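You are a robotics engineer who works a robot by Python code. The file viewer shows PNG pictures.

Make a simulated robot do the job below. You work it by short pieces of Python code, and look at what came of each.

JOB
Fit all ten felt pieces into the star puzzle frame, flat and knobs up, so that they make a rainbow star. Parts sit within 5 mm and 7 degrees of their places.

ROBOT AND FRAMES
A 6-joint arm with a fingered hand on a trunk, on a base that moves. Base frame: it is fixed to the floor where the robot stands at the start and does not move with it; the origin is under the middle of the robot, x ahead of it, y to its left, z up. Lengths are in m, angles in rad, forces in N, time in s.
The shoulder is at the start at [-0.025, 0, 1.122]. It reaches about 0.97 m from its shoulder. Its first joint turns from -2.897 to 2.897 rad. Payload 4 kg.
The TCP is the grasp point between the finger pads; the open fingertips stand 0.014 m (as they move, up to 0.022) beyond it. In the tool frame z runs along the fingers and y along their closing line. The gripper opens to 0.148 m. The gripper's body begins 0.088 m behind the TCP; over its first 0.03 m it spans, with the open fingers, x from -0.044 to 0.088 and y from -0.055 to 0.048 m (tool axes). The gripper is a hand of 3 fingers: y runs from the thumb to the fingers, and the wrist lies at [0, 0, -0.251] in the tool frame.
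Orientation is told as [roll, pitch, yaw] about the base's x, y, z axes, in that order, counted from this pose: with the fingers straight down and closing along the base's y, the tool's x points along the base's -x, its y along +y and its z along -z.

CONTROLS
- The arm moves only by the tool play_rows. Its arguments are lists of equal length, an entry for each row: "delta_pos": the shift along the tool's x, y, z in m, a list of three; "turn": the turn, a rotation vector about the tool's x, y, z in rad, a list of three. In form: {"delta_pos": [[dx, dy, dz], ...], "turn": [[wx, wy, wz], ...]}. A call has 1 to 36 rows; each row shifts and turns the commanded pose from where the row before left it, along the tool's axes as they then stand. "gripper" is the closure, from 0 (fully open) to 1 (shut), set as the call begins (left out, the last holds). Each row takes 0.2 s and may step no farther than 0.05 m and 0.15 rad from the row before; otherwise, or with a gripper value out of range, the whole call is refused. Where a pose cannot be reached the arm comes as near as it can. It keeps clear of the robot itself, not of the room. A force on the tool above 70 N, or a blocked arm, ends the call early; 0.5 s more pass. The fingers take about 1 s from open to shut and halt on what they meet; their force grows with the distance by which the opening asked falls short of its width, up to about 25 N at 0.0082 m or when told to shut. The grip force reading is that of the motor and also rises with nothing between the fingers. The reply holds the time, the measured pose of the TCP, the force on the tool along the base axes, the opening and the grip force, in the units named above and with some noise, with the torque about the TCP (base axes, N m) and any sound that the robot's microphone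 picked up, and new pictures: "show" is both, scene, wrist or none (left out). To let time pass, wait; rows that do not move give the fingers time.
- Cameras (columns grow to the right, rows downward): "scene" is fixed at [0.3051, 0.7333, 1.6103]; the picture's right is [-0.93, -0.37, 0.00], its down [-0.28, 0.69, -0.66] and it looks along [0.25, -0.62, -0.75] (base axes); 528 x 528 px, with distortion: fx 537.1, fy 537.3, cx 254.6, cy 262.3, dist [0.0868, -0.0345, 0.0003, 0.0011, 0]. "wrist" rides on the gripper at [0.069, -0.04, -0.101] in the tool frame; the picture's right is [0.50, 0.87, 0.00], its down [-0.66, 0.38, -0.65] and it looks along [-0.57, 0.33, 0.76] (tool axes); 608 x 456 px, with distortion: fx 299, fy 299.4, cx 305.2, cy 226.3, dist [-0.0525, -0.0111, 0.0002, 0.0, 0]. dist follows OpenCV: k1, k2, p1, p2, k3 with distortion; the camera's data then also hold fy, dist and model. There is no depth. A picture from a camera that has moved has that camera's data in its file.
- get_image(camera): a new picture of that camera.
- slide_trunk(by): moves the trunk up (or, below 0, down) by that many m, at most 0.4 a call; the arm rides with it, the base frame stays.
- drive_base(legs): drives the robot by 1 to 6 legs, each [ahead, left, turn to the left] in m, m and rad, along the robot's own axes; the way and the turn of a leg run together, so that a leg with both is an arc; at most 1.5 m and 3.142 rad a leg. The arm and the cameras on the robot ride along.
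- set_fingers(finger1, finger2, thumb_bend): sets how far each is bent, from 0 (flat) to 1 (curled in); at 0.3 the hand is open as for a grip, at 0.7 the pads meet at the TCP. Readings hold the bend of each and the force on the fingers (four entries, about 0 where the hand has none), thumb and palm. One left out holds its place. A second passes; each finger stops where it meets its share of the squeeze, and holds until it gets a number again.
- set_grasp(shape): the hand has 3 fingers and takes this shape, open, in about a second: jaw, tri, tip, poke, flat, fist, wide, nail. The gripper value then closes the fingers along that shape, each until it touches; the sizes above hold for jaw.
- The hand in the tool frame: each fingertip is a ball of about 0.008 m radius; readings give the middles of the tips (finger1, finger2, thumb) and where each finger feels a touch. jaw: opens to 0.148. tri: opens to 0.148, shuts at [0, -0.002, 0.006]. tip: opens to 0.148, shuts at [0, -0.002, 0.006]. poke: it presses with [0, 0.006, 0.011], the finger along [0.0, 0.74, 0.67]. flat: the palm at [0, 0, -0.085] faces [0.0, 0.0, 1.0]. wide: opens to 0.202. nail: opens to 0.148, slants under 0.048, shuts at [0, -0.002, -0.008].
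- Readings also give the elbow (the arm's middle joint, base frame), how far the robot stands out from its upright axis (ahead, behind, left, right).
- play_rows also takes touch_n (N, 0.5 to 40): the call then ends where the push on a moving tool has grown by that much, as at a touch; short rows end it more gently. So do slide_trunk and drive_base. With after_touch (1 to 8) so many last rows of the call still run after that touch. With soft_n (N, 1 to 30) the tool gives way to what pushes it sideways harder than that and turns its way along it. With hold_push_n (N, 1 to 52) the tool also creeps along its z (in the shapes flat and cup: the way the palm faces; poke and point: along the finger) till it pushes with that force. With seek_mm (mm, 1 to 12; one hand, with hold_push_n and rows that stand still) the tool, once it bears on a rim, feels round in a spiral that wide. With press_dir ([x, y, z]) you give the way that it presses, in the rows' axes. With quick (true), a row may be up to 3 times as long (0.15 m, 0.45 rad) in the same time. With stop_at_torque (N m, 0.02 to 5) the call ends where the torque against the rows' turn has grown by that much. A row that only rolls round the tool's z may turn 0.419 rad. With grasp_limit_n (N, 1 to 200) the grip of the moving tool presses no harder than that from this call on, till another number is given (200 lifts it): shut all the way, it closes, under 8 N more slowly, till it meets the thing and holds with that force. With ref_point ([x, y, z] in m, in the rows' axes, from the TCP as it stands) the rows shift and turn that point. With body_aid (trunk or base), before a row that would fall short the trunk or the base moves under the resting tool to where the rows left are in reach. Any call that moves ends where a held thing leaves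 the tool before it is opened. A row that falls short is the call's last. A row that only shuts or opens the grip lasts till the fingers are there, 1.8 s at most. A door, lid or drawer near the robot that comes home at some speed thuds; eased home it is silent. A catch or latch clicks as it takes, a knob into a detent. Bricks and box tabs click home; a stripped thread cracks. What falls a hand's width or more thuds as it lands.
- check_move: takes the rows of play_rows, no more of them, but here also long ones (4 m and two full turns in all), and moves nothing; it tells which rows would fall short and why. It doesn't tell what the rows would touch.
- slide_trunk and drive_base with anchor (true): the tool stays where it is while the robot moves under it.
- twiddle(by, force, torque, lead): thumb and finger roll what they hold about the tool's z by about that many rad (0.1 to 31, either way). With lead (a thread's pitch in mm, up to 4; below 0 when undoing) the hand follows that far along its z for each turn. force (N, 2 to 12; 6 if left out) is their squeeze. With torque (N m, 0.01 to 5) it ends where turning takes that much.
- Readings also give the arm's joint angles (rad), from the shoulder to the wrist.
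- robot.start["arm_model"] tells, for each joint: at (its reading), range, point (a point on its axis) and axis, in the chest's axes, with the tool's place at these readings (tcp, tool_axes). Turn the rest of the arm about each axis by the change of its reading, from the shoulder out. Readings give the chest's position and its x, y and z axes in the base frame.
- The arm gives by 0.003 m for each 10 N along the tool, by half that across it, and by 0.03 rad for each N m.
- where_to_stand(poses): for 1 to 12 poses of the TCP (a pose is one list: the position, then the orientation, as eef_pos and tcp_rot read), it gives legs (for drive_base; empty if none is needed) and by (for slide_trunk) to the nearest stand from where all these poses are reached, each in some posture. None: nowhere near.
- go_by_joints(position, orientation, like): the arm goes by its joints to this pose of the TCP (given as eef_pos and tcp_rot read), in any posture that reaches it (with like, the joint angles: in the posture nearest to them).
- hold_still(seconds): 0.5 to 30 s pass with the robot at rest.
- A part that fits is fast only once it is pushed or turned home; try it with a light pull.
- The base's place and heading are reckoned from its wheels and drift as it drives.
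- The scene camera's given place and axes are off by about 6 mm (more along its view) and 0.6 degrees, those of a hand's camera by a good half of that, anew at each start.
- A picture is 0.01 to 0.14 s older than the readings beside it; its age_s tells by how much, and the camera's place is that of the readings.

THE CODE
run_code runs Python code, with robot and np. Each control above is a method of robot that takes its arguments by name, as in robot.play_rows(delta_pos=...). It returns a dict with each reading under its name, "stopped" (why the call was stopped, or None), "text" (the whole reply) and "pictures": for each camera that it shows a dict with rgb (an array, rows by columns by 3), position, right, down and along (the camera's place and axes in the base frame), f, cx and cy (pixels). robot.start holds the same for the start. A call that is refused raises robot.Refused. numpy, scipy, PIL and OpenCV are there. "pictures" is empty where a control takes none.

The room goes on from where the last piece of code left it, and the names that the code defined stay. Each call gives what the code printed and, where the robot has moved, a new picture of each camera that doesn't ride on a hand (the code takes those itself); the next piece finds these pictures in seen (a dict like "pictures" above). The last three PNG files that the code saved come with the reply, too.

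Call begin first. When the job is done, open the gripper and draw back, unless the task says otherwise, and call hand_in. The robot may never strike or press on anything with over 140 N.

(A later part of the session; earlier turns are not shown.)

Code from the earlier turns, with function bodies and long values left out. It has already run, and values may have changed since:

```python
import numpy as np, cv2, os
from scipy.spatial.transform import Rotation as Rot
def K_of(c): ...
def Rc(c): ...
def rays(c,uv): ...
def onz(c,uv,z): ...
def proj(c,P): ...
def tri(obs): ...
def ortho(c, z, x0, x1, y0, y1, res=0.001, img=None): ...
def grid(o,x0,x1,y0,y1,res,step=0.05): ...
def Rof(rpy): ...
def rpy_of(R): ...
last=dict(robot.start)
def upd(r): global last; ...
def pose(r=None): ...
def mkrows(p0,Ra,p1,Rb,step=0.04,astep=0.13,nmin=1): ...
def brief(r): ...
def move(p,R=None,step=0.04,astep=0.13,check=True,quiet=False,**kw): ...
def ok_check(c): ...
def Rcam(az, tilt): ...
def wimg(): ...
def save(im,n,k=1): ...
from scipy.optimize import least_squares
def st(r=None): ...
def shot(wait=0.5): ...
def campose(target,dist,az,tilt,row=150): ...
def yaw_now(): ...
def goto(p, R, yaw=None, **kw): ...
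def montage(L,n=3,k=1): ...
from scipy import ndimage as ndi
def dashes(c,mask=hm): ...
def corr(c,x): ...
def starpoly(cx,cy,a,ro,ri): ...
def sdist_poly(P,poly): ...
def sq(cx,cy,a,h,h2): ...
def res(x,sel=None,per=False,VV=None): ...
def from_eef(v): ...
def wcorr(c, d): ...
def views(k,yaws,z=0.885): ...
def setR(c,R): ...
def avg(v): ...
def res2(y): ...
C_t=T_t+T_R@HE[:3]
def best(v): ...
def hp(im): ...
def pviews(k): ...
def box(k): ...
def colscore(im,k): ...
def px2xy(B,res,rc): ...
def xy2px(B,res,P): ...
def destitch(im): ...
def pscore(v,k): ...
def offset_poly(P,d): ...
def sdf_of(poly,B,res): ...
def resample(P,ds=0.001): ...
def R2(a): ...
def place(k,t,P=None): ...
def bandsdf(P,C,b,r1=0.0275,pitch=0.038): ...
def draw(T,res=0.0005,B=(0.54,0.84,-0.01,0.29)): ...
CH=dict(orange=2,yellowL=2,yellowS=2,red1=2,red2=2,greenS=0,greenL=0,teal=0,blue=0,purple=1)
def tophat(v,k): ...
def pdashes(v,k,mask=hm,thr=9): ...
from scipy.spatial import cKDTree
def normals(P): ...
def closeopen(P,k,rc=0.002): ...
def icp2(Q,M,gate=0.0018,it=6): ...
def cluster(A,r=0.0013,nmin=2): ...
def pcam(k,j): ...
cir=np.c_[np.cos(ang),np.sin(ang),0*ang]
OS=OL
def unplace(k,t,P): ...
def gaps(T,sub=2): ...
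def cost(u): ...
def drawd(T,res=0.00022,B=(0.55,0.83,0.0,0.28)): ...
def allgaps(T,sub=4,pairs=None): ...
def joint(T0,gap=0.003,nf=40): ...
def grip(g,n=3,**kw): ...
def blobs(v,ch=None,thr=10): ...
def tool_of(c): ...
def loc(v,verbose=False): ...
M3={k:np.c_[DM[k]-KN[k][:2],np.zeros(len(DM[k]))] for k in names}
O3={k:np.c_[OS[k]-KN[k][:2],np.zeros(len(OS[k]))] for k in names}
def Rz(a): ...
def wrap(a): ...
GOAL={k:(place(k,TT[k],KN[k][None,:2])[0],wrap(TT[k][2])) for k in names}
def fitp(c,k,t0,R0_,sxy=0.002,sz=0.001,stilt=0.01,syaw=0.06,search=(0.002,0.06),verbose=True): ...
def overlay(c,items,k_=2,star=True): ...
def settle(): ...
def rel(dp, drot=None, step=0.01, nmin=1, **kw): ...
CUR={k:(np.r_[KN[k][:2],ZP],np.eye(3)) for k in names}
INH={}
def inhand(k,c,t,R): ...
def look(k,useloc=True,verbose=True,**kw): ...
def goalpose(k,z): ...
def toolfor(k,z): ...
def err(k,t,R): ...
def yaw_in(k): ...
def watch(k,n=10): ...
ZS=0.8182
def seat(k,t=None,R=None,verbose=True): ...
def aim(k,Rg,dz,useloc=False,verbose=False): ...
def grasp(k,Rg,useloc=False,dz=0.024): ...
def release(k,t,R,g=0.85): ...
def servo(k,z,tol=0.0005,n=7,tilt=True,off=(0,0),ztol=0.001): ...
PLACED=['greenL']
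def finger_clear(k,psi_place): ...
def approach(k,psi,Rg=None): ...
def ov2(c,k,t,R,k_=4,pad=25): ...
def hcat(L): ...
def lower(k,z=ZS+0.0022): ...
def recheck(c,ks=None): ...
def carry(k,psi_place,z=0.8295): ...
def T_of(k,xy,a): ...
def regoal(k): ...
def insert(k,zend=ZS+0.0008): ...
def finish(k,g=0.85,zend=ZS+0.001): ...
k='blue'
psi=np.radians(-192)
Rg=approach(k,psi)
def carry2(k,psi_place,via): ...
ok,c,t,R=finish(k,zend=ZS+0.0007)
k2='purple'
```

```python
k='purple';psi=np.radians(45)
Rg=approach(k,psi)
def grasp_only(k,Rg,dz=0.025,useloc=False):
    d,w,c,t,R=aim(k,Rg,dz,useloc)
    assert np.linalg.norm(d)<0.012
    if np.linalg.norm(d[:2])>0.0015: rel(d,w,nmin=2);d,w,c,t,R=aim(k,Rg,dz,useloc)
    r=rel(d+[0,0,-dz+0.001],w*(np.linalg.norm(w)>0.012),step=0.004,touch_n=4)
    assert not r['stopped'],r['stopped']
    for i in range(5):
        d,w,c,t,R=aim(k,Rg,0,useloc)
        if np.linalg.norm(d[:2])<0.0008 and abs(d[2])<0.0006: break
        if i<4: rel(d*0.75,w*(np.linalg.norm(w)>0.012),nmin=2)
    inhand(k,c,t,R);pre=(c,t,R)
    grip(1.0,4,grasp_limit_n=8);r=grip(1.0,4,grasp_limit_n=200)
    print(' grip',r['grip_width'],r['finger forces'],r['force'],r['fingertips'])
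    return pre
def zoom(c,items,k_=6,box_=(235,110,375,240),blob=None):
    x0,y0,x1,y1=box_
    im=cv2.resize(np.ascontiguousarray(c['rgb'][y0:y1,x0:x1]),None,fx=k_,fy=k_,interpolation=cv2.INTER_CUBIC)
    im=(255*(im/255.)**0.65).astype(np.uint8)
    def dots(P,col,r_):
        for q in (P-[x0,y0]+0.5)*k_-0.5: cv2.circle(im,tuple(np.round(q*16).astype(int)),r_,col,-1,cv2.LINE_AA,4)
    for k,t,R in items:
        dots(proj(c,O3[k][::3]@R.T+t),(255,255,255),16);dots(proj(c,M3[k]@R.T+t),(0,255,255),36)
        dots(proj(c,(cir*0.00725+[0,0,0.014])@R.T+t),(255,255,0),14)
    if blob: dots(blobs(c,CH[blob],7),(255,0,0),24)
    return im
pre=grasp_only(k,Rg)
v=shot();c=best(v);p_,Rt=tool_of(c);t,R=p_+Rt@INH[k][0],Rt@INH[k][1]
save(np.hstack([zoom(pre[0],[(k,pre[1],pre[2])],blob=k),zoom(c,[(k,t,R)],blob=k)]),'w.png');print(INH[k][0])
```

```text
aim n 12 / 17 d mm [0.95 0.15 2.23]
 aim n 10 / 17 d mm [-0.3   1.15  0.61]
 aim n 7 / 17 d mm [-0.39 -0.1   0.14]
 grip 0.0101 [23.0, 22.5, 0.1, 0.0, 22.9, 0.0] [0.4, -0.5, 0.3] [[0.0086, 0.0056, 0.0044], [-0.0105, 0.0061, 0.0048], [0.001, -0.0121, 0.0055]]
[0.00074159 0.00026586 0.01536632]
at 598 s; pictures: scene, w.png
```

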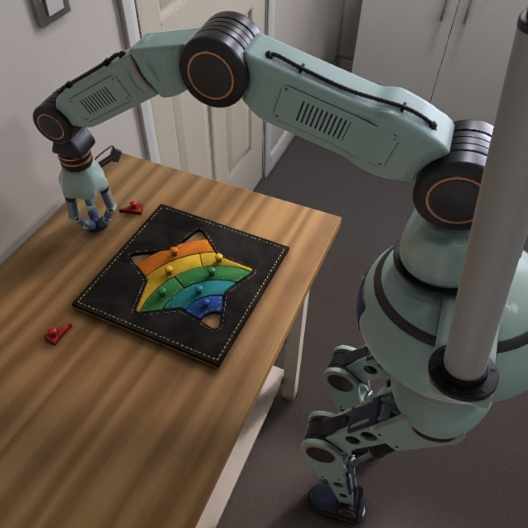

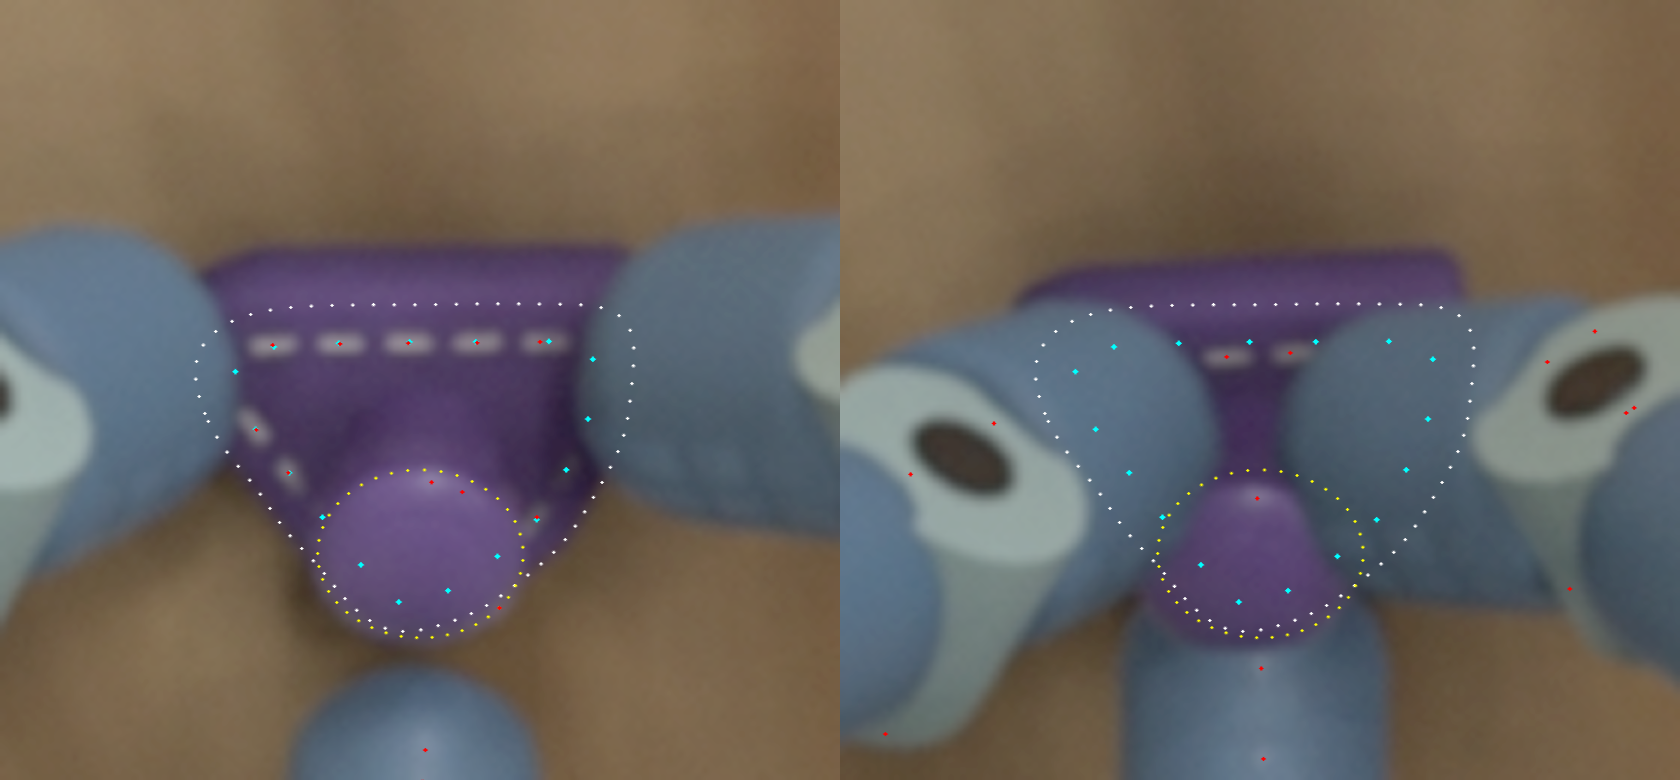

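```python
SIL={}
def cs_img(c,k):
    f=cv2.GaussianBlur(c['rgb'].astype(np.float32),(0,0),0.8)+6;R_,G_,B_=f[...,0],f[...,1],f[...,2]
    if k=='purple': return (R_+B_)/2/G_-1.17, (B_>R_*1.12)&((R_+B_)/2/G_<1.1)
    return 0.56-G_/R_, G_>0.9*R_
def edge_at(S,uv,nrm,w=5):
    ss=np.arange(-w,w+0.01,0.25);out=[]
    for u,n_ in zip(uv,nrm):
        g=ndi.map_coordinates(S,(u+ss[:,None]*n_).T[::-1],order=1)
        i=np.nonzero((g[:-1]>0)&(g[1:]<=0))[0]
        if len(i)==0: out.append(np.nan);continue
        i=i[np.abs(ss[i]).argmin()];out.append(ss[i]+0.25*g[i]/(g[i]-g[i+1]))
    return np.array(out)
def make_sil(k,c,t,R):
    S,fing=cs_img(c,k);fing=ndi.binary_dilation(ndi.binary_opening(fing,iterations=2),iterations=4)
    N=normals(OS[k]);tc=R.T@(c['position']-t);tc/=np.linalg.norm(tc[:2])
    pts=[];nr=[]
    for P,n_ in zip(O3[k][::2],N[::2]):
        f_=n_@tc[:2]
        if abs(f_)<0.25: continue
        pts.append(P+[0,0,-0.0075 if f_>0 else -0.001]);nr.append(np.r_[n_,0])
    for e in cir:
        if e[:2]@tc[:2]<-0.6: pts.append(e*0.00725+[0,0,0.014]);nr.append(e)
    pts=np.array(pts);nr=np.array(nr)
    uv=proj(c,pts@R.T+t);tg=np.cross([0,0,1.],nr);tv=proj(c,(pts+tg*0.0005)@R.T+t)-uv;tv/=np.linalg.norm(tv,axis=1)[:,None]
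    n2=np.c_[tv[:,1],-tv[:,0]];n2*=np.sign((n2*(proj(c,(pts+nr*0.0005)@R.T+t)-uv)).sum(1))[:,None]
    e=edge_at(S,uv,n2,4);ok=np.isfinite(e);q=uv+np.nan_to_num(e)[:,None]*n2
    ok&=~fing[q[:,1].round().astype(int),q[:,0].round().astype(int)]
    capd=np.linalg.norm(q-proj(c,np.array([[0,0,0.014]])@R.T+t),axis=1)
    ok&=(pts[:,2]>0.01)|(capd>24)
    W=[]
    for u,P in zip(q[ok],pts[ok]):
        d=R.T@rays(c,[u])[0];o_=R.T@(c['position']-t);W.append(o_+d*(P[2]-o_[2])/d[2])
    SIL[k]=(np.array(W),n2[ok]);print('silhouette pts',ok.sum())
def fits(c,k,t0,R0_,sxy=0.001,sz=0.0005,stilt=0.02,syaw=0.1,verbose=True,**kw):
    S,fing=cs_img(c,k);fing=ndi.binary_dilation(ndi.binary_opening(fing,iterations=2),iterations=4)
    uv=blobs(c,CH[k],10);uv=uv[~fing[uv[:,1].round().astype(int),uv[:,0].round().astype(int)]]
    W,n2=SIL[k];m=M3[k];u=np.zeros(6)
    P=lambda u,mm:mm@(Rot.from_rotvec(u[3:]*0.001).as_matrix()@R0_).T+t0+u[:3]*0.001
    sig=np.array([sxy,sxy,sz,stilt,stilt,syaw])*1000
    for gate in (5,4,2.5,2):
        pw=proj(c,P(u,W));e=edge_at(S,pw,n2,gate+1);ok=np.isfinite(e);q=pw+np.nan_to_num(e)[:,None]*n2
        ok&=(W[:,2]>0.01)&(np.abs(n2[:,0])<0.6)|((W[:,2]<0.01)&~fing[q[:,1].round().astype(int),q[:,0].round().astype(int)])
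        pm=proj(c,P(u,m));vis=np.linalg.norm(pm-proj(c,P(u,np.array([[0,0,0.014]]))),axis=1)>20
        mm=m[vis];ed,i=cKDTree(pm[vis]).query(uv);okd=ed<gate
        f=lambda u:np.r_[(proj(c,P(u,mm[i[okd]]))-uv[okd]).ravel()/0.35,((proj(c,P(u,W[ok]))-q[ok])*n2[ok]).sum(1)/0.6,u/sig]
        o=least_squares(f,u,loss='soft_l1');u=o.x
    sd=np.sqrt(np.diag(np.linalg.pinv(o.jac.T@o.jac)))
    t=t0+u[:3]*0.001;R=Rot.from_rotvec(u[3:]*0.001).as_matrix()@R0_
    if verbose: print(k,'dashes',okd.sum(),'edge',ok.sum(),'res',np.abs(o.fun[:-6]).mean().round(2),'t',t.round(4),'rpy',np.degrees(Rot.from_matrix(R).as_euler('xyz')).round(2),'sd',sd.round(1))
    return t,R,int(okd.sum())
PRIOR={}
look_big=look
def look(k,useloc=True,verbose=True,**kw):
    if k not in PRIOR: return look_big(k,useloc,verbose,**kw)
    v=shot()
    c,n_,e_=loc(v) if useloc else (best(v),0,0)
    p_,Rt=tool_of(c)
    if verbose: print('[frame pts %d err %.2f]'%(n_,e_),end=' ')
    a=np.arctan2(INH[k][1][1,0],INH[k][1][0,0]);Rin=Rz(a)@np.diag([1.,-1,-1])
    t,R,_=fits(c,k,p_+Rt@PRIOR[k],Rt@Rin,verbose=verbose);inhand(k,c,t,R)
    return c,t,R
make_sil(k,*pre);PRIOR[k]=np.array([0.0004,0,0.0140])
for i in range(2):
    c,t,R=look(k,False);print(INH[k][0]*1000)
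def zs(c,k,t,R):
    im=zoom(c,[(k,t,R)],blob=k)
    for q in (proj(c,SIL[k][0]@R.T+t)-[235,110]+0.5)*6-0.5: cv2.circle(im,tuple(np.round(q*16).astype(int)),24,(0,255,0),-1,cv2.LINE_AA,4)
    return im
save(np.hstack([zs(pre[0],k,pre[1],pre[2]),zs(c,k,t,R)]),'w.png')
```

```text
silhouette pts 53
[frame pts 0 err 0.00] purple dashes 1 edge 38 res 0.46 t [0.9261 0.0867 0.8108] rpy [ 0.1  -0.47  3.77] sd [ 0.2  0.4  0.7 20.3 21.2 11.6]
[-0.38379415 -0.34936639 14.91151648]
[frame pts 0 err 0.00] purple dashes 2 edge 38 res 0.49 t [0.9262 0.0868 0.8107] rpy [-0.37 -0.17  3.78] sd [ 0.2  0.3  0.7 17.8 19.3 11. ]
[-0.51552002 -0.40899021 15.05327198]
at 599 s; pictures: scene, w.png
```

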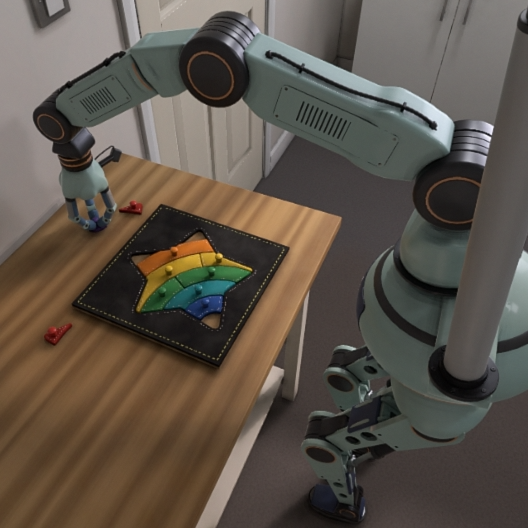

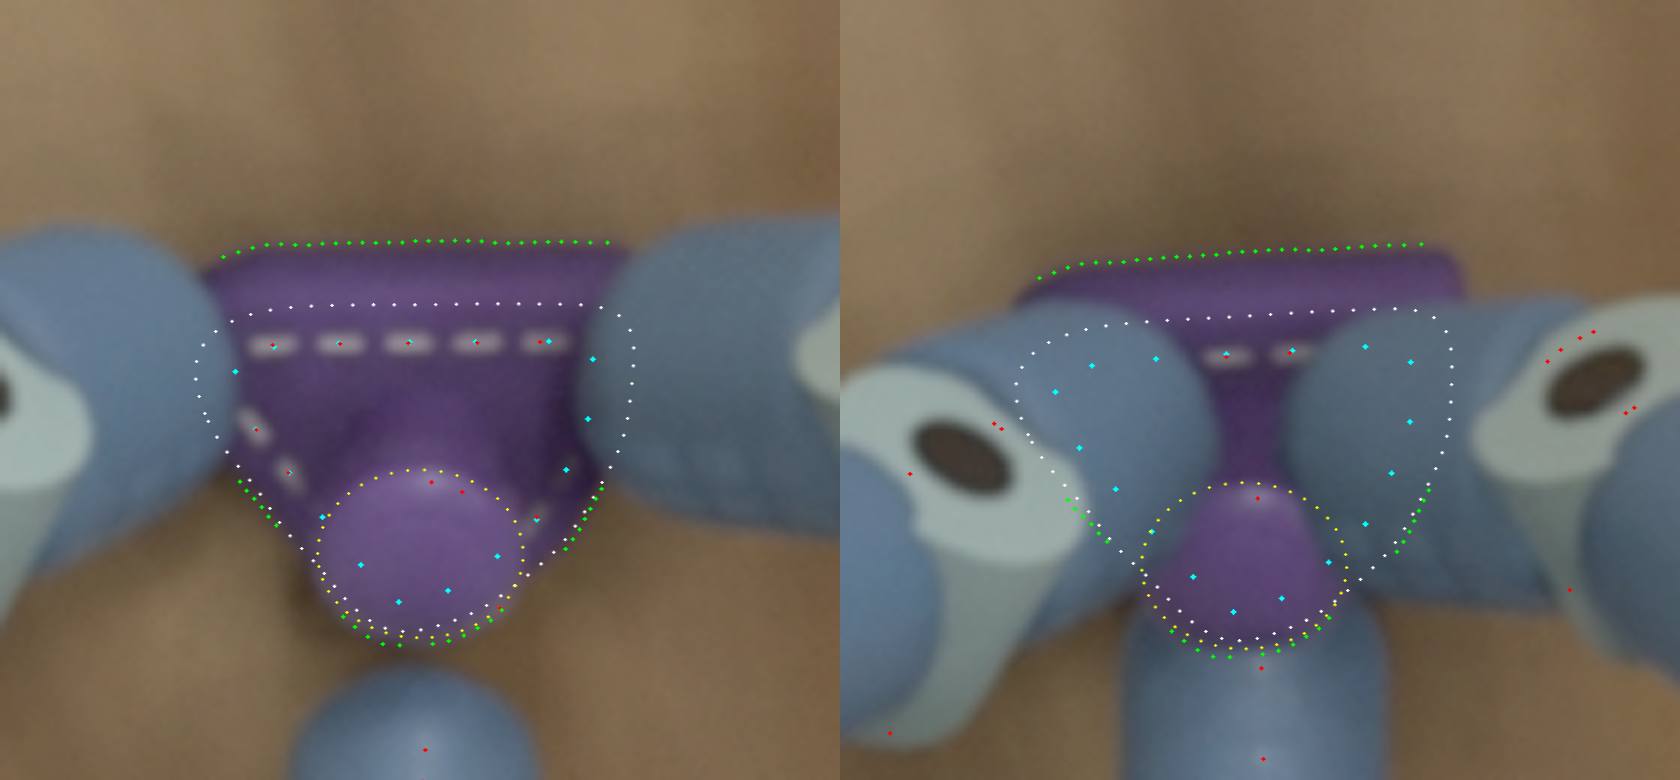

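```python
FIXED=set()
look_small=look
def look(k,useloc=True,verbose=True,**kw):
    if k not in FIXED: return look_small(k,useloc,verbose,**kw)
    v=shot();c,n_,e_=loc(v) if useloc else (best(v),0,0)
    p_,Rt=tool_of(c)
    if verbose: print('[frame pts %d err %.2f]'%(n_,e_))
    return c,p_+Rt@INH[k][0],Rt@INH[k][1]
def fix(k,depth=0.0142,n=3):
    L=[]
    for i in range(n):
        c,t,R=look_small(k,False);L.append(INH[k])
    ti=np.mean([l[0] for l in L],0);Ri=Rot.from_matrix([l[1] for l in L]).mean().as_matrix()
    ray=ti-C_t;ti=ti+ray*(depth-ti[2])/ray[2]
    INH[k]=(ti,Ri);FIXED.add(k);print('fixed',(ti*1000).round(2),np.degrees(Rot.from_matrix(Ri@np.diag([1.,-1,-1])).as_euler('xyz')).round(2))
    return c,t,R
rel([0,0,0.012],step=0.004)
c,t,R=fix(k);a=zs(c,k,t,R)
ok,c,t,R=carry(k,psi+GOAL[k][1])
save(np.hstack([a,zs(c,k,t,R)]),'m.png');save(overlay(c,[(k,t,R)]+[(j,*CUR[j]) for j in PLACED]),'w.png')
```

```text
[frame pts 0 err 0.00] purple dashes 1 edge 38 res 0.52 t [0.9263 0.0872 0.8228] rpy [-0.2  -0.37  4.13] sd [ 0.2  0.3  0.6 18.1 20.6 11.8]
[frame pts 0 err 0.00] purple dashes 1 edge 38 res 0.49 t [0.9264 0.0872 0.8227] rpy [-0.12 -0.41  4.16] sd [ 0.2  0.3  0.7 18.8 20.8 11.8]
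[frame pts 0 err 0.00] purple dashes 1 edge 38 res 0.5 t [0.9264 0.0872 0.8228] rpy [-0.13 -0.26  4.12] sd [ 0.2  0.3  0.6 18.4 19.9 11.4]
fixed [ 0.11 -0.56 14.2 ] [   0.29    0.48 -139.11]
[frame pts 0 err 0.00]
[frame pts 62 err 0.30]
 servo 0 err mm [-0.25 -0.83  3.16] rot deg [ 0.16 -0.06  0.31] max [0.96 0.05] F [0.5, 0.2, -0.1]
 servo 1 err mm [-1.25 -1.22 -0.62] rot deg [ 0.12 -0.08 -0.19] max [1.79 0.04] F [0.0, 0.9, 0.5]
 servo 0 err mm [ 0.09 -1.06 -0.7 ] rot deg [ 0.23 -0.05 -0.16] max [1.11 0.07] F [-0.4, -0.5, 0.0]
 servo 1 err mm [-0.51 -0.54 -0.47] rot deg [ 0.25 -0.06 -0.18] max [0.79 0.08] F [0.3, -0.3, -0.2]
 servo 2 err mm [-1.07  0.33 -0.54] rot deg [ 0.25 -0.13 -0.12] max [1.16 0.09] F [-0.5, -0.7, -0.4]
 servo 3 err mm [ 0.31 -0.48 -0.04] rot deg [0.15 0.01 0.28] max [0.64 0.04] F [0.2, -0.1, -0.1]
at 621 s; pictures: scene, m.png, w.png
```

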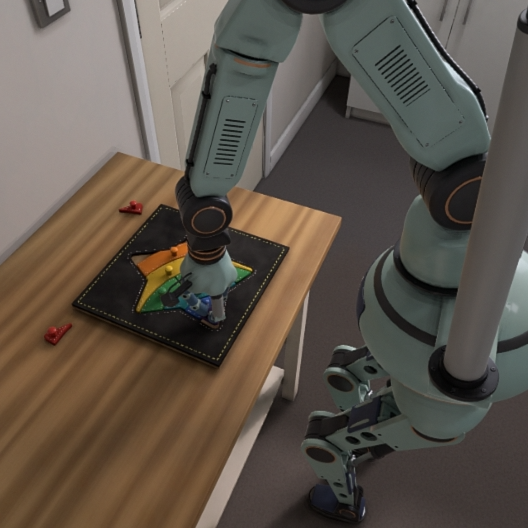

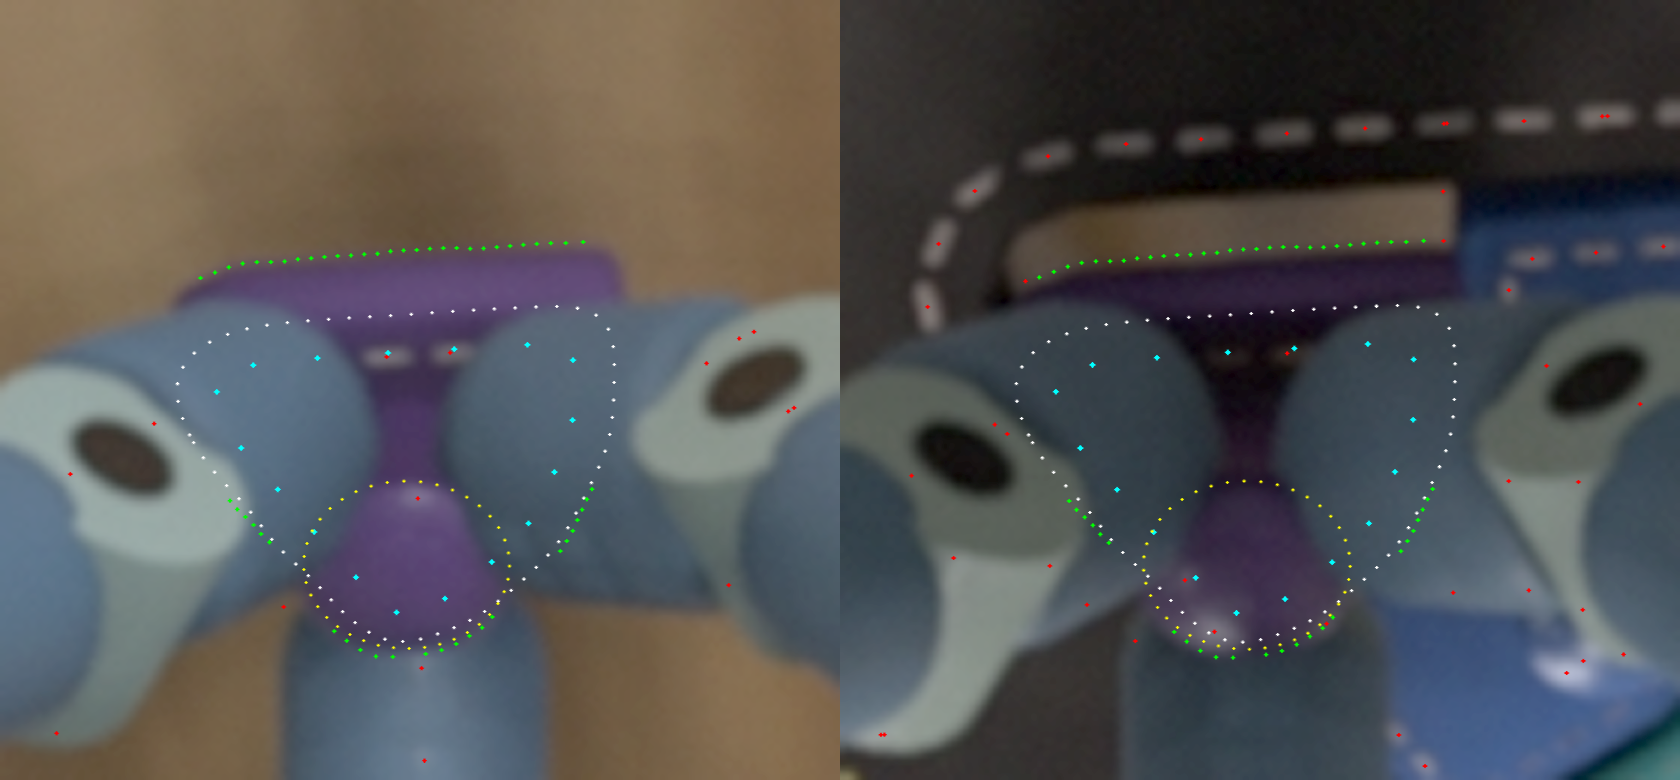

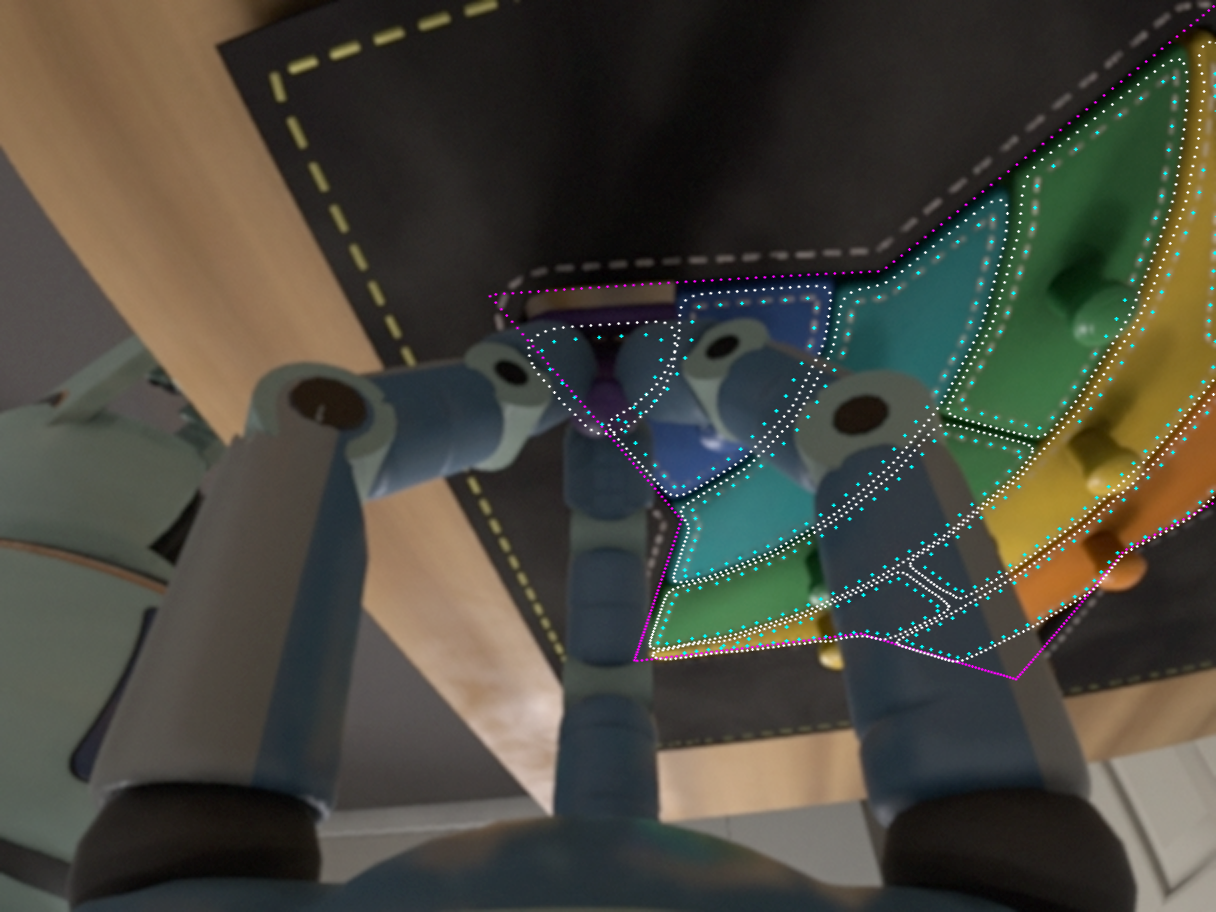

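```python
ok,c,t,R=insert(k,ZS+0.0008);print(ok);a=zs(c,k,t,R)
def release_small(k,t,R):
    grip(0.85,5);rel([0,0,0.03],step=0.006)
    CUR[k]=(t,R);c,t,R=seat(k)
    if k not in PLACED: PLACED.append(k)
    return c,t,R
if ok:
    c,t,R=release_small(k,t,R)
save(np.hstack([a,zoom(c,[(k,t,R)],box_=(235,90,375,220))]),'m.png')
```

```text
ins off [ 0.25 -0.49 11.22] [ 0.12 -0.02  0.29] max [0.62 0.04] [0.3, 0.7, -0.1] [-0.04, 0.01, 0.03]
  ins off [-0.55 -0.11  8.84] [ 0.2  -0.1   0.37] max [0.66 0.07] [-0.5, 0.2, 0.2] [0.01, 0.0, -0.01]
  ins off [-0.48 -0.82  4.91] [ 0.12 -0.03 -0.17] max [0.99 0.04] [-0.1, -0.9, 0.6] [0.01, 0.03, 0.01]
  ins off [ 0.34 -0.13  2.63] [ 0.29 -0.16 -0.03] max [0.37 0.1 ] [0.1, -0.5, -0.1] [-0.05, -0.01, -0.03]
  ins off [ 0.32 -0.03  1.75] [ 0.29 -0.25 -0.01] max [0.32 0.11] [0.5, 0.4, -0.2] [0.0, 0.02, 0.02]
  ins off [ 0.45 -0.41  0.17] [ 0.14 -0.04 -0.15] max [0.65 0.04] [0.5, 1.2, 0.7] [0.03, 0.05, -0.03]
True
purple n 13 / 17 err 0.28 t [0.5903 0.2253 0.8182] rpy deg [  -0.66   -1.68 -179.07] sd [ 0.1  0.3  0.7 17.8 23.5  9.2]
   purple off goal mm [ 0.26 -0.17  0.01] deg [ 0.62  1.69 -1.09] max [0.63 0.55] frame pts 53
at 632 s; pictures: scene, m.png
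```

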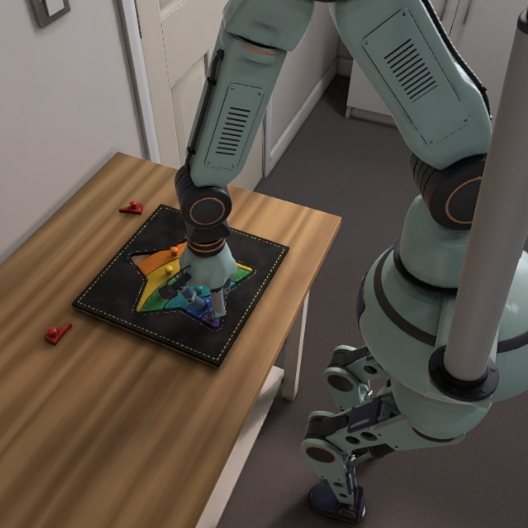

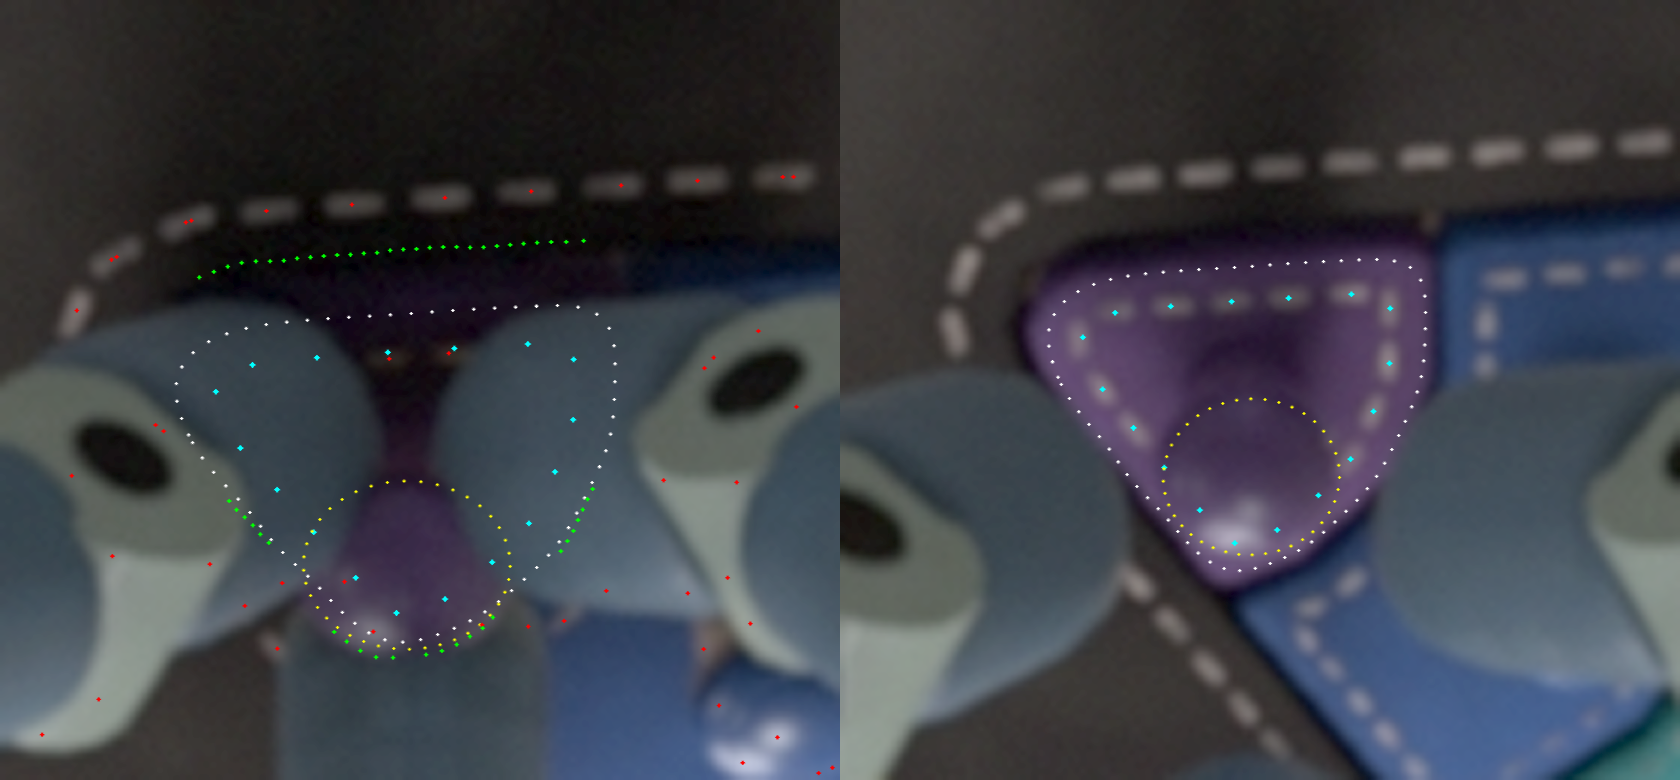

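```python
recheck(c,['blue','teal','greenL','greenS'])
k='red2';psi=np.radians(-178);regoal(k)
Rg=approach(k,psi)
pre=grasp_only(k,Rg)
make_sil(k,*pre);PRIOR[k]=np.array([0.0004,0,0.0138])
c,t,R=look(k,False);print(INH[k][0]*1000)
rel([0,0,0.012],step=0.004)
c,t,R=look(k,False);print(INH[k][0]*1000)
save(np.hstack([zs(pre[0],k,pre[1],pre[2]),zs(c,k,t,R)]),'w.png')
```

```text
blue n 22 / 34 off mm [ 0.39  0.33 -0.13] deg [-0.53  0.03 -0.32] 
   teal n 30 / 59 off mm [-0.12 -0.99 -0.53] deg [-0.35  0.59  0.2 ] 
   greenL n 17 / 62 off mm [-0.04 -0.71 -0.08] deg [ 0.48  1.01 -0.14] (poorly seen)
   greenS n 34 / 42 off mm [-0.42  0.26  0.17] deg [-0.04  0.13  0.4 ] 
regoal red2 [-0.13  0.51 -0.01] {('red2', 'frame'): 2.6, ('orange', 'red2'): 2.6}
 aim n 15 / 19 d mm [-1.54 -0.96  1.01]
 aim n 15 / 19 d mm [-0.75 -0.56 -0.19]
 aim n 13 / 19 d mm [-0.81  0.76 -0.91]
 aim n 14 / 19 d mm [ 0.22 -0.45 -0.97]
 aim n 13 / 19 d mm [ 0.19 -0.49  0.51]
 grip 0.0122 [15.3, 14.9, 0.1, 0.0, 16.0, 0.1] [-0.2, 0.3, -0.1] [[0.0091, 0.0053, 0.0051], [-0.0103, 0.0058, 0.0056], [0.0009, -0.0128, 0.0056]]
silhouette pts 57
[frame pts 0 err 0.00] red2 dashes 4 edge 35 res 0.63 t [0.8802 0.0103 0.8132] rpy [ 0.01 -1.49 -1.84] sd [ 0.2  0.2  0.4 11.7 14.2  7.6]
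[ 0.16917497 -1.16981784 13.02994384]
[frame pts 0 err 0.00] red2 dashes 5 edge 32 res 0.83 t [0.8786 0.0097 0.8241] rpy [-1.9   0.39 -1.6 ] sd [ 0.2  0.2  0.4 18.3 15.2  9.7]
[-0.61324431 -0.66939608 13.76368249]
at 649 s; pictures: scene, w.png
```

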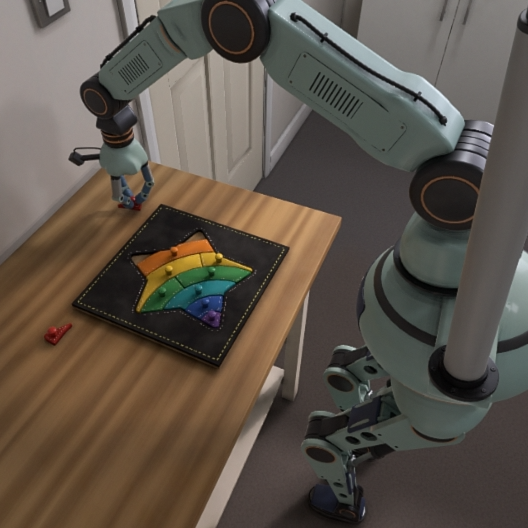

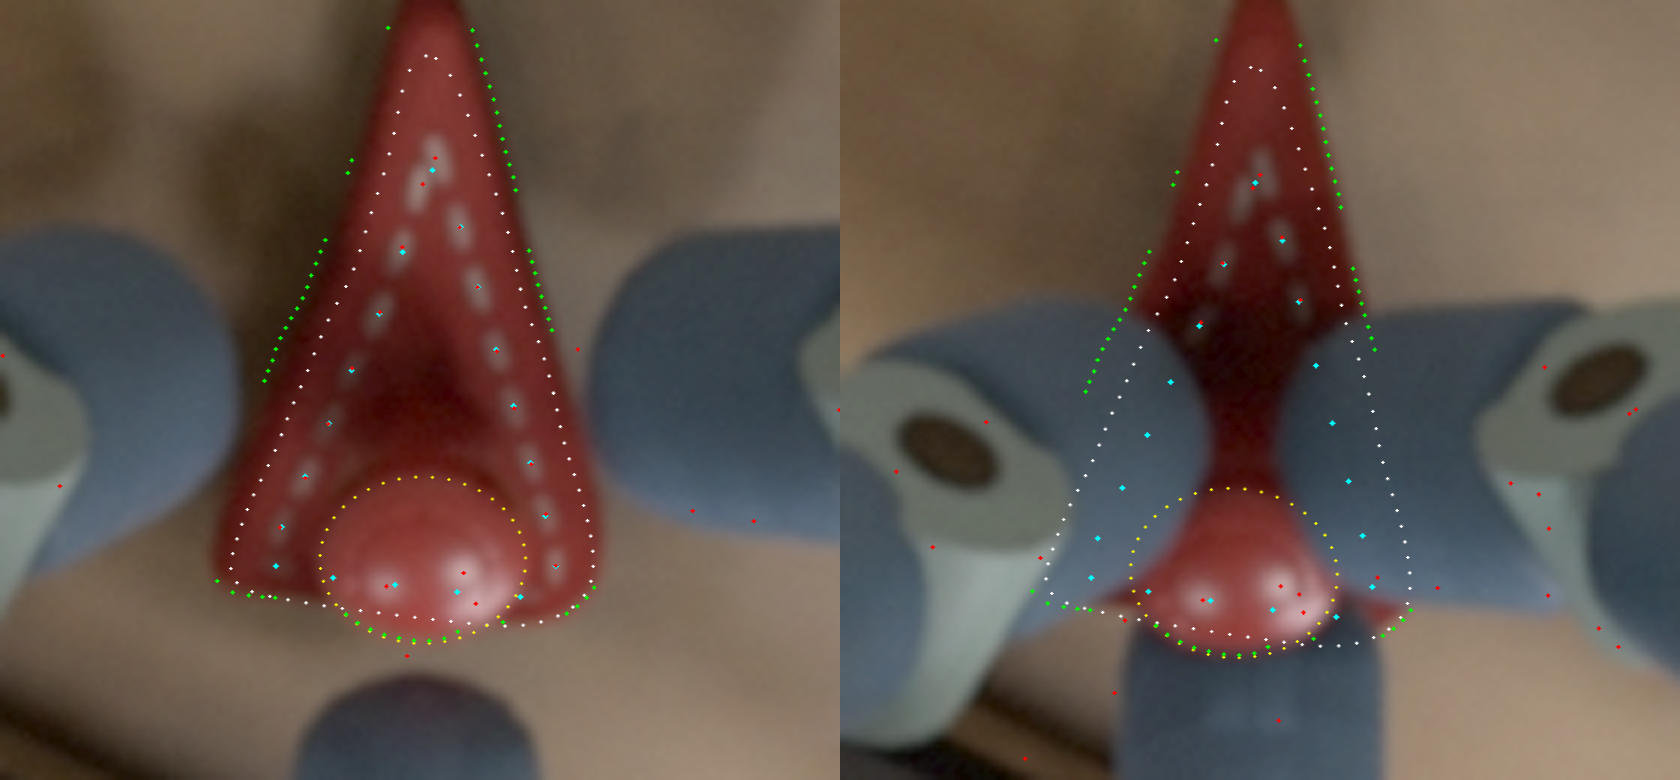

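```python
fits.__defaults__=(0.0007,0.0004,0.01,0.1,True)
rel([0,0,0.02],step=0.01)
c,t,R=fix(k,0.0138,4);a=zs(c,k,t,R)
ok,c,t,R=carry(k,psi+GOAL[k][1])
save(np.hstack([a,zs(c,k,t,R)]),'m.png');save(overlay(c,[(k,t,R)]+[(j,*CUR[j]) for j in ['orange']]),'w.png')
```

```text
[frame pts 0 err 0.00] red2 dashes 3 edge 32 res 0.87 t [0.879  0.0082 0.8417] rpy [-2.75  0.07 -0.87] sd [ 0.3  0.2  0.5 23.3  9.5 10.6]
[frame pts 0 err 0.00] red2 dashes 3 edge 33 res 0.97 t [0.8793 0.0086 0.842 ] rpy [-0.93  0.01 -1.47] sd [ 0.3  0.2  0.4 19.4  9.4 10.2]
[frame pts 0 err 0.00] red2 dashes 4 edge 32 res 1.11 t [0.8792 0.0084 0.842 ] rpy [-2.49  0.3  -0.95] sd [ 0.3  0.3  0.5 25.7 10.2 11. ]
[frame pts 0 err 0.00] red2 dashes 4 edge 34 res 1.06 t [0.8793 0.0085 0.8419] rpy [-0.74  0.34 -0.97] sd [ 0.3  0.2  0.4 17.   9.6 10.1]
fixed [-0.67 -0.49 13.8 ] [-1.79 -0.01  2.98]
[frame pts 0 err 0.00]
[frame pts 74 err 0.28]
 servo 0 err mm [-0.23 -2.64  4.25] rot deg [-0.29  0.08  0.16] max [2.71 0.15] F [0.4, -0.1, 0.2]
 servo 1 err mm [ 0.45 -0.14 -0.7 ] rot deg [-0.29  0.08  0.13] max [0.51 0.15] F [0.2, 0.1, 0.7]
 servo 0 err mm [ 0.85 -1.01  0.34] rot deg [-0.3   0.11  0.13] max [1.35 0.17] F [0.9, -0.5, -0.6]
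 servo 1 err mm [-0.01  0.13 -0.17] rot deg [-0.35  0.12  0.18] max [0.2  0.19] F [0.0, 0.7, 0.0]
at 665 s; pictures: scene, m.png, w.png
```

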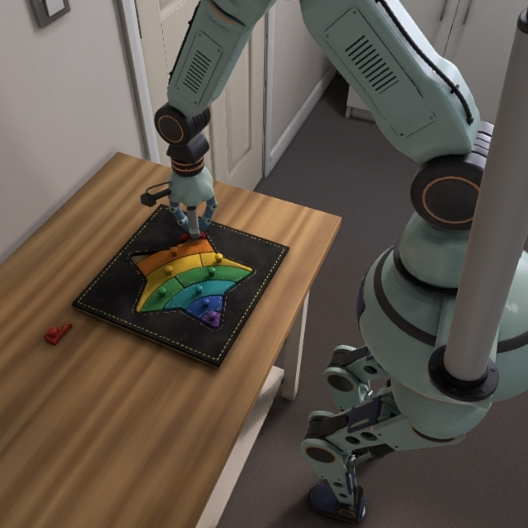

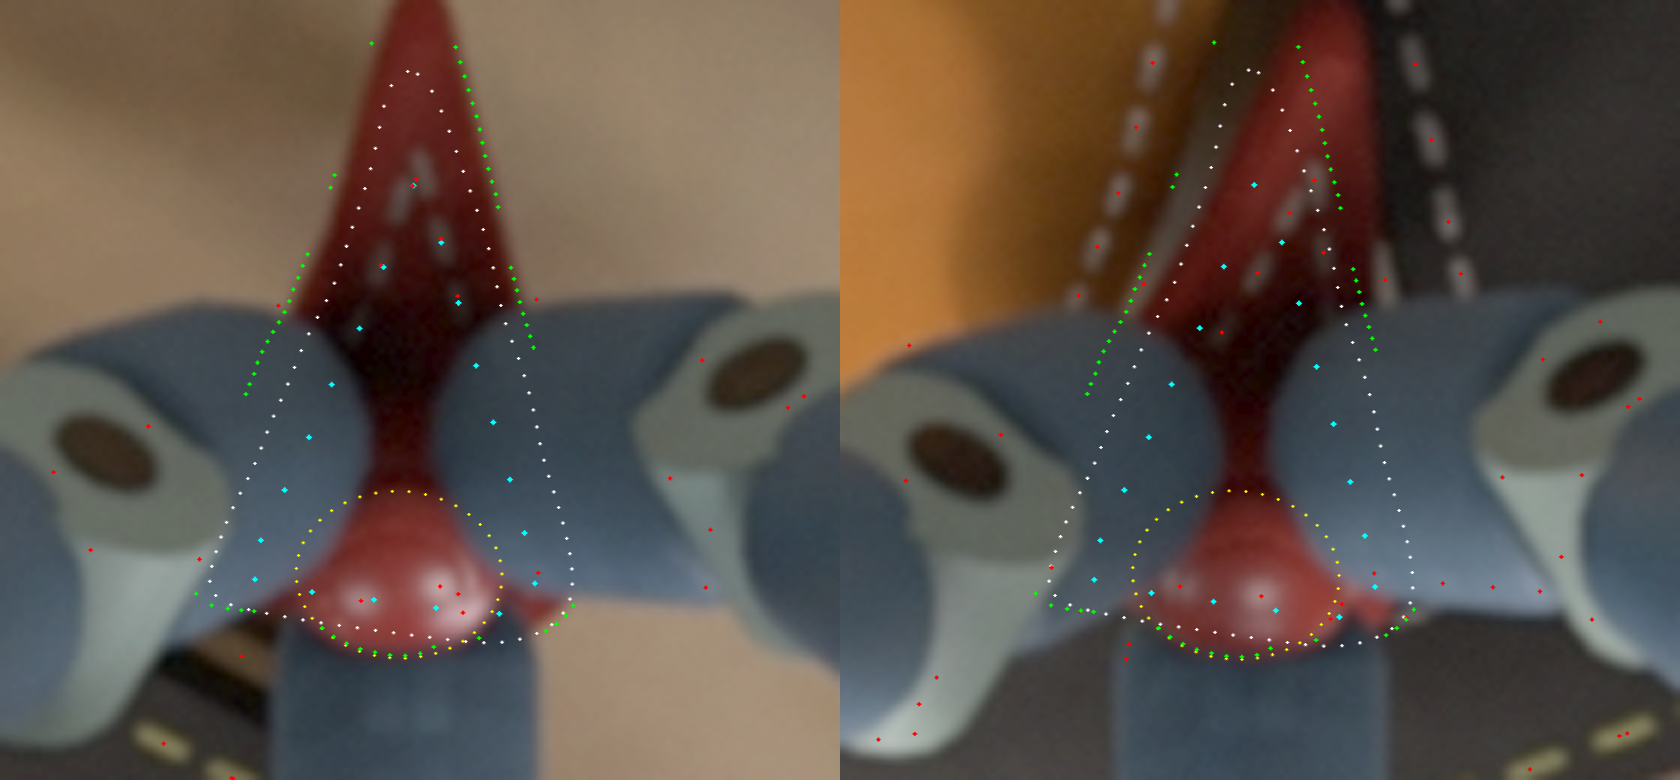

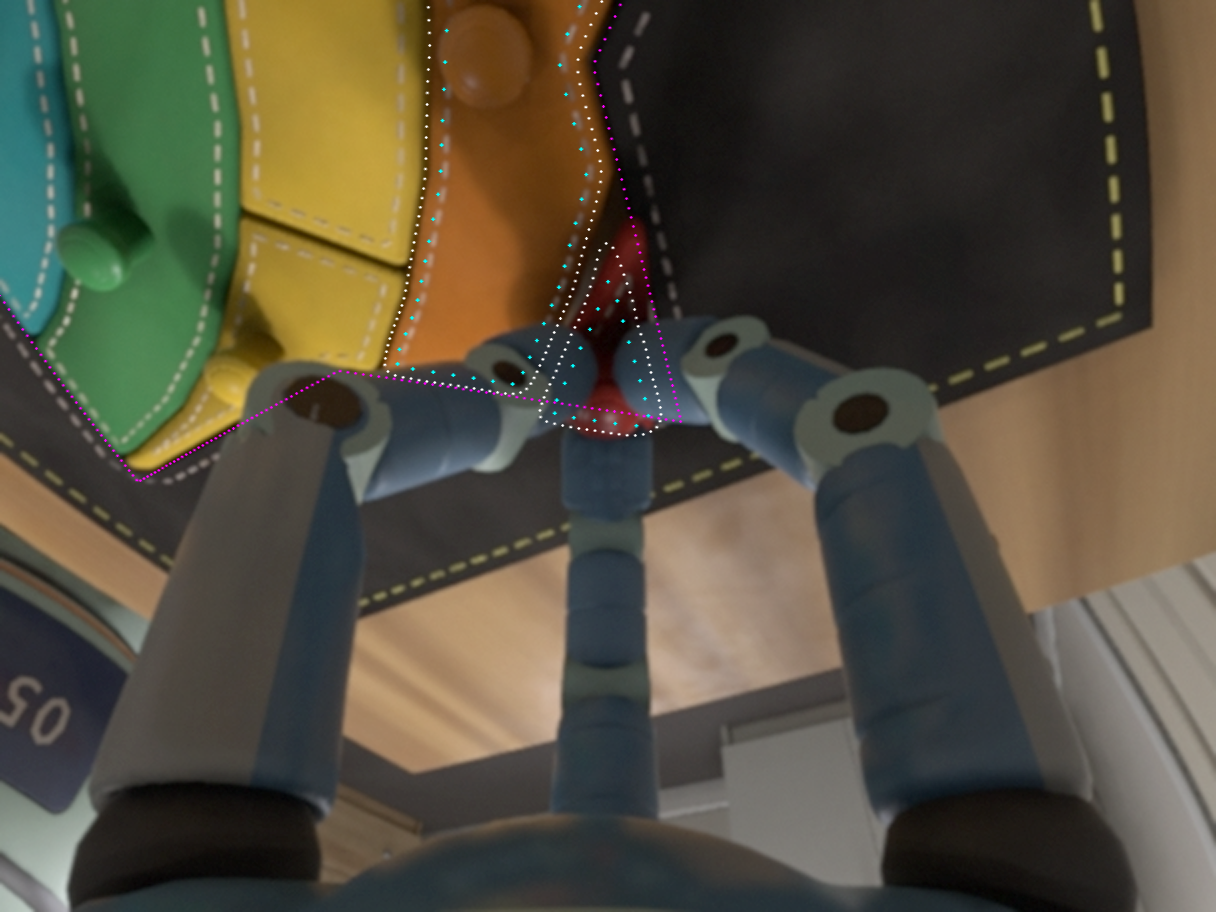

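```python
FIXED.discard(k)
def fitr(c,k,t0,R0_,verbose=True):
    f_=cv2.GaussianBlur(c['rgb'].astype(np.float32),(0,0),0.8)+4
    red=(f_[...,1]/f_[...,0]<0.5)&(f_[...,2]/f_[...,1]>0.72)
    red=ndi.binary_erosion(ndi.binary_closing(np.pad(red,8),iterations=4)[8:-8,8:-8],iterations=2)
    uv=blobs(c,1,5);uv=uv[red[uv[:,1].round().astype(int),uv[:,0].round().astype(int)]]
    cap=proj(c,np.array([[0,0,0.014]])@R0_.T+t0)[0]
    uv=uv[(np.linalg.norm(uv-cap,axis=1)>22)&(uv[:,1]<cap[1]-18)&(np.linalg.norm(uv-cap,axis=1)<100)]
    m=M3[k]
    P=lambda u,mm:mm@(Rot.from_rotvec(u[3:]*0.001).as_matrix()@R0_).T+t0+u[:3]*0.001
    bs=(-1,)
    for da in np.arange(-300,301,15):
        for dx in np.arange(-1.2,1.3,0.4):
            for dy in np.arange(-1.2,1.3,0.4):
                u=np.array([dx,dy,0,0,0,da]);e=cKDTree(proj(c,P(u,m))).query(uv)[0]
                s_=np.exp(-0.5*(e/1.2)**2).sum()-0.15*(dx*dx+dy*dy)
                if s_>bs[0]: bs=(s_,u)
    u=bs[1];sig=np.array([0.6,0.6,0.3,10,10,300])
    S,_=cs_img(c,k);W,n2=SIL[k];cw=(W[:,2]>0.01)&(np.abs(n2[:,0])<0.7);W,n2=W[cw],n2[cw]
    for gate in (2.5,2,1.6):
        e,i=cKDTree(proj(c,P(u,m))).query(uv);ok=e<gate
        pw=proj(c,P(u,W));ee=edge_at(S,pw,n2,4);oe=np.isfinite(ee);q=pw+np.nan_to_num(ee)[:,None]*n2
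        o=least_squares(lambda u:np.r_[(proj(c,P(u,m[i[ok]]))-uv[ok]).ravel()/0.45,((proj(c,P(u,W[oe]))-q[oe])*n2[oe]).sum(1)/1.2,u/sig],u,loss='soft_l1');u=o.x
    t=t0+u[:3]*0.001;R=Rot.from_rotvec(u[3:]*0.001).as_matrix()@R0_
    if verbose: print(k,'dashes',ok.sum(),'of',len(uv),'err',e[ok].mean().round(2),'cap',oe.sum(),'u',u.round(1))
    return t,R,int(ok.sum())
LIVE={k}
look_prev=look
def look(k,useloc=True,verbose=True,**kw):
    if k not in LIVE: return look_prev(k,useloc,verbose,**kw)
    v=shot();c,n_,e_=loc(v) if useloc else (best(v),0,0)
    p_,Rt=tool_of(c)
    a=np.arctan2(INH[k][1][1,0],INH[k][1][0,0]);Rin=Rz(a)@np.diag([1.,-1,-1])
    t,R,m_=fitr(c,k,p_+Rt@PRIOR[k],Rt@Rin,True);assert m_>=3;inhand(k,c,t,R)
    return c,t,R
PRIOR[k]=np.array([0.0002,-0.0001,0.0138])
for i in range(3):
    c,t,R=look(k);print(yaw_in(k),INH[k][0]*1000,last['finger forces'])
save(zs(c,k,t,R),'m.png')
```

```text
red2 dashes 3 of 5 err 0.44 cap 10 u [  0.3   0.2  -0.    0.2   1.2 266.1]
-12.260645206073216 [ 0.56013901 -0.11243798 13.84129035] [17.4, 12.0, 0.0, 0.1, 15.5, 0.0]
red2 dashes 4 of 5 err 0.59 cap 8 u [  1.7   0.7  -0.2   0.    2.1 280.4]
-28.31965464491033 [ 2.05383031  0.05504124 13.97032781] [18.2, 13.0, 0.0, 0.0, 16.7, 0.0]
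red2 dashes 4 of 5 err 0.63 cap 9 u [   0.9    0.7   -0.1   -1.1    3.4 -151.3]
-19.645785552484266 [ 1.32616539 -0.28630428 13.94583758] [16.8, 16.0, 0.1, 0.1, 15.9, 0.0]
at 667 s; pictures: scene, m.png
```

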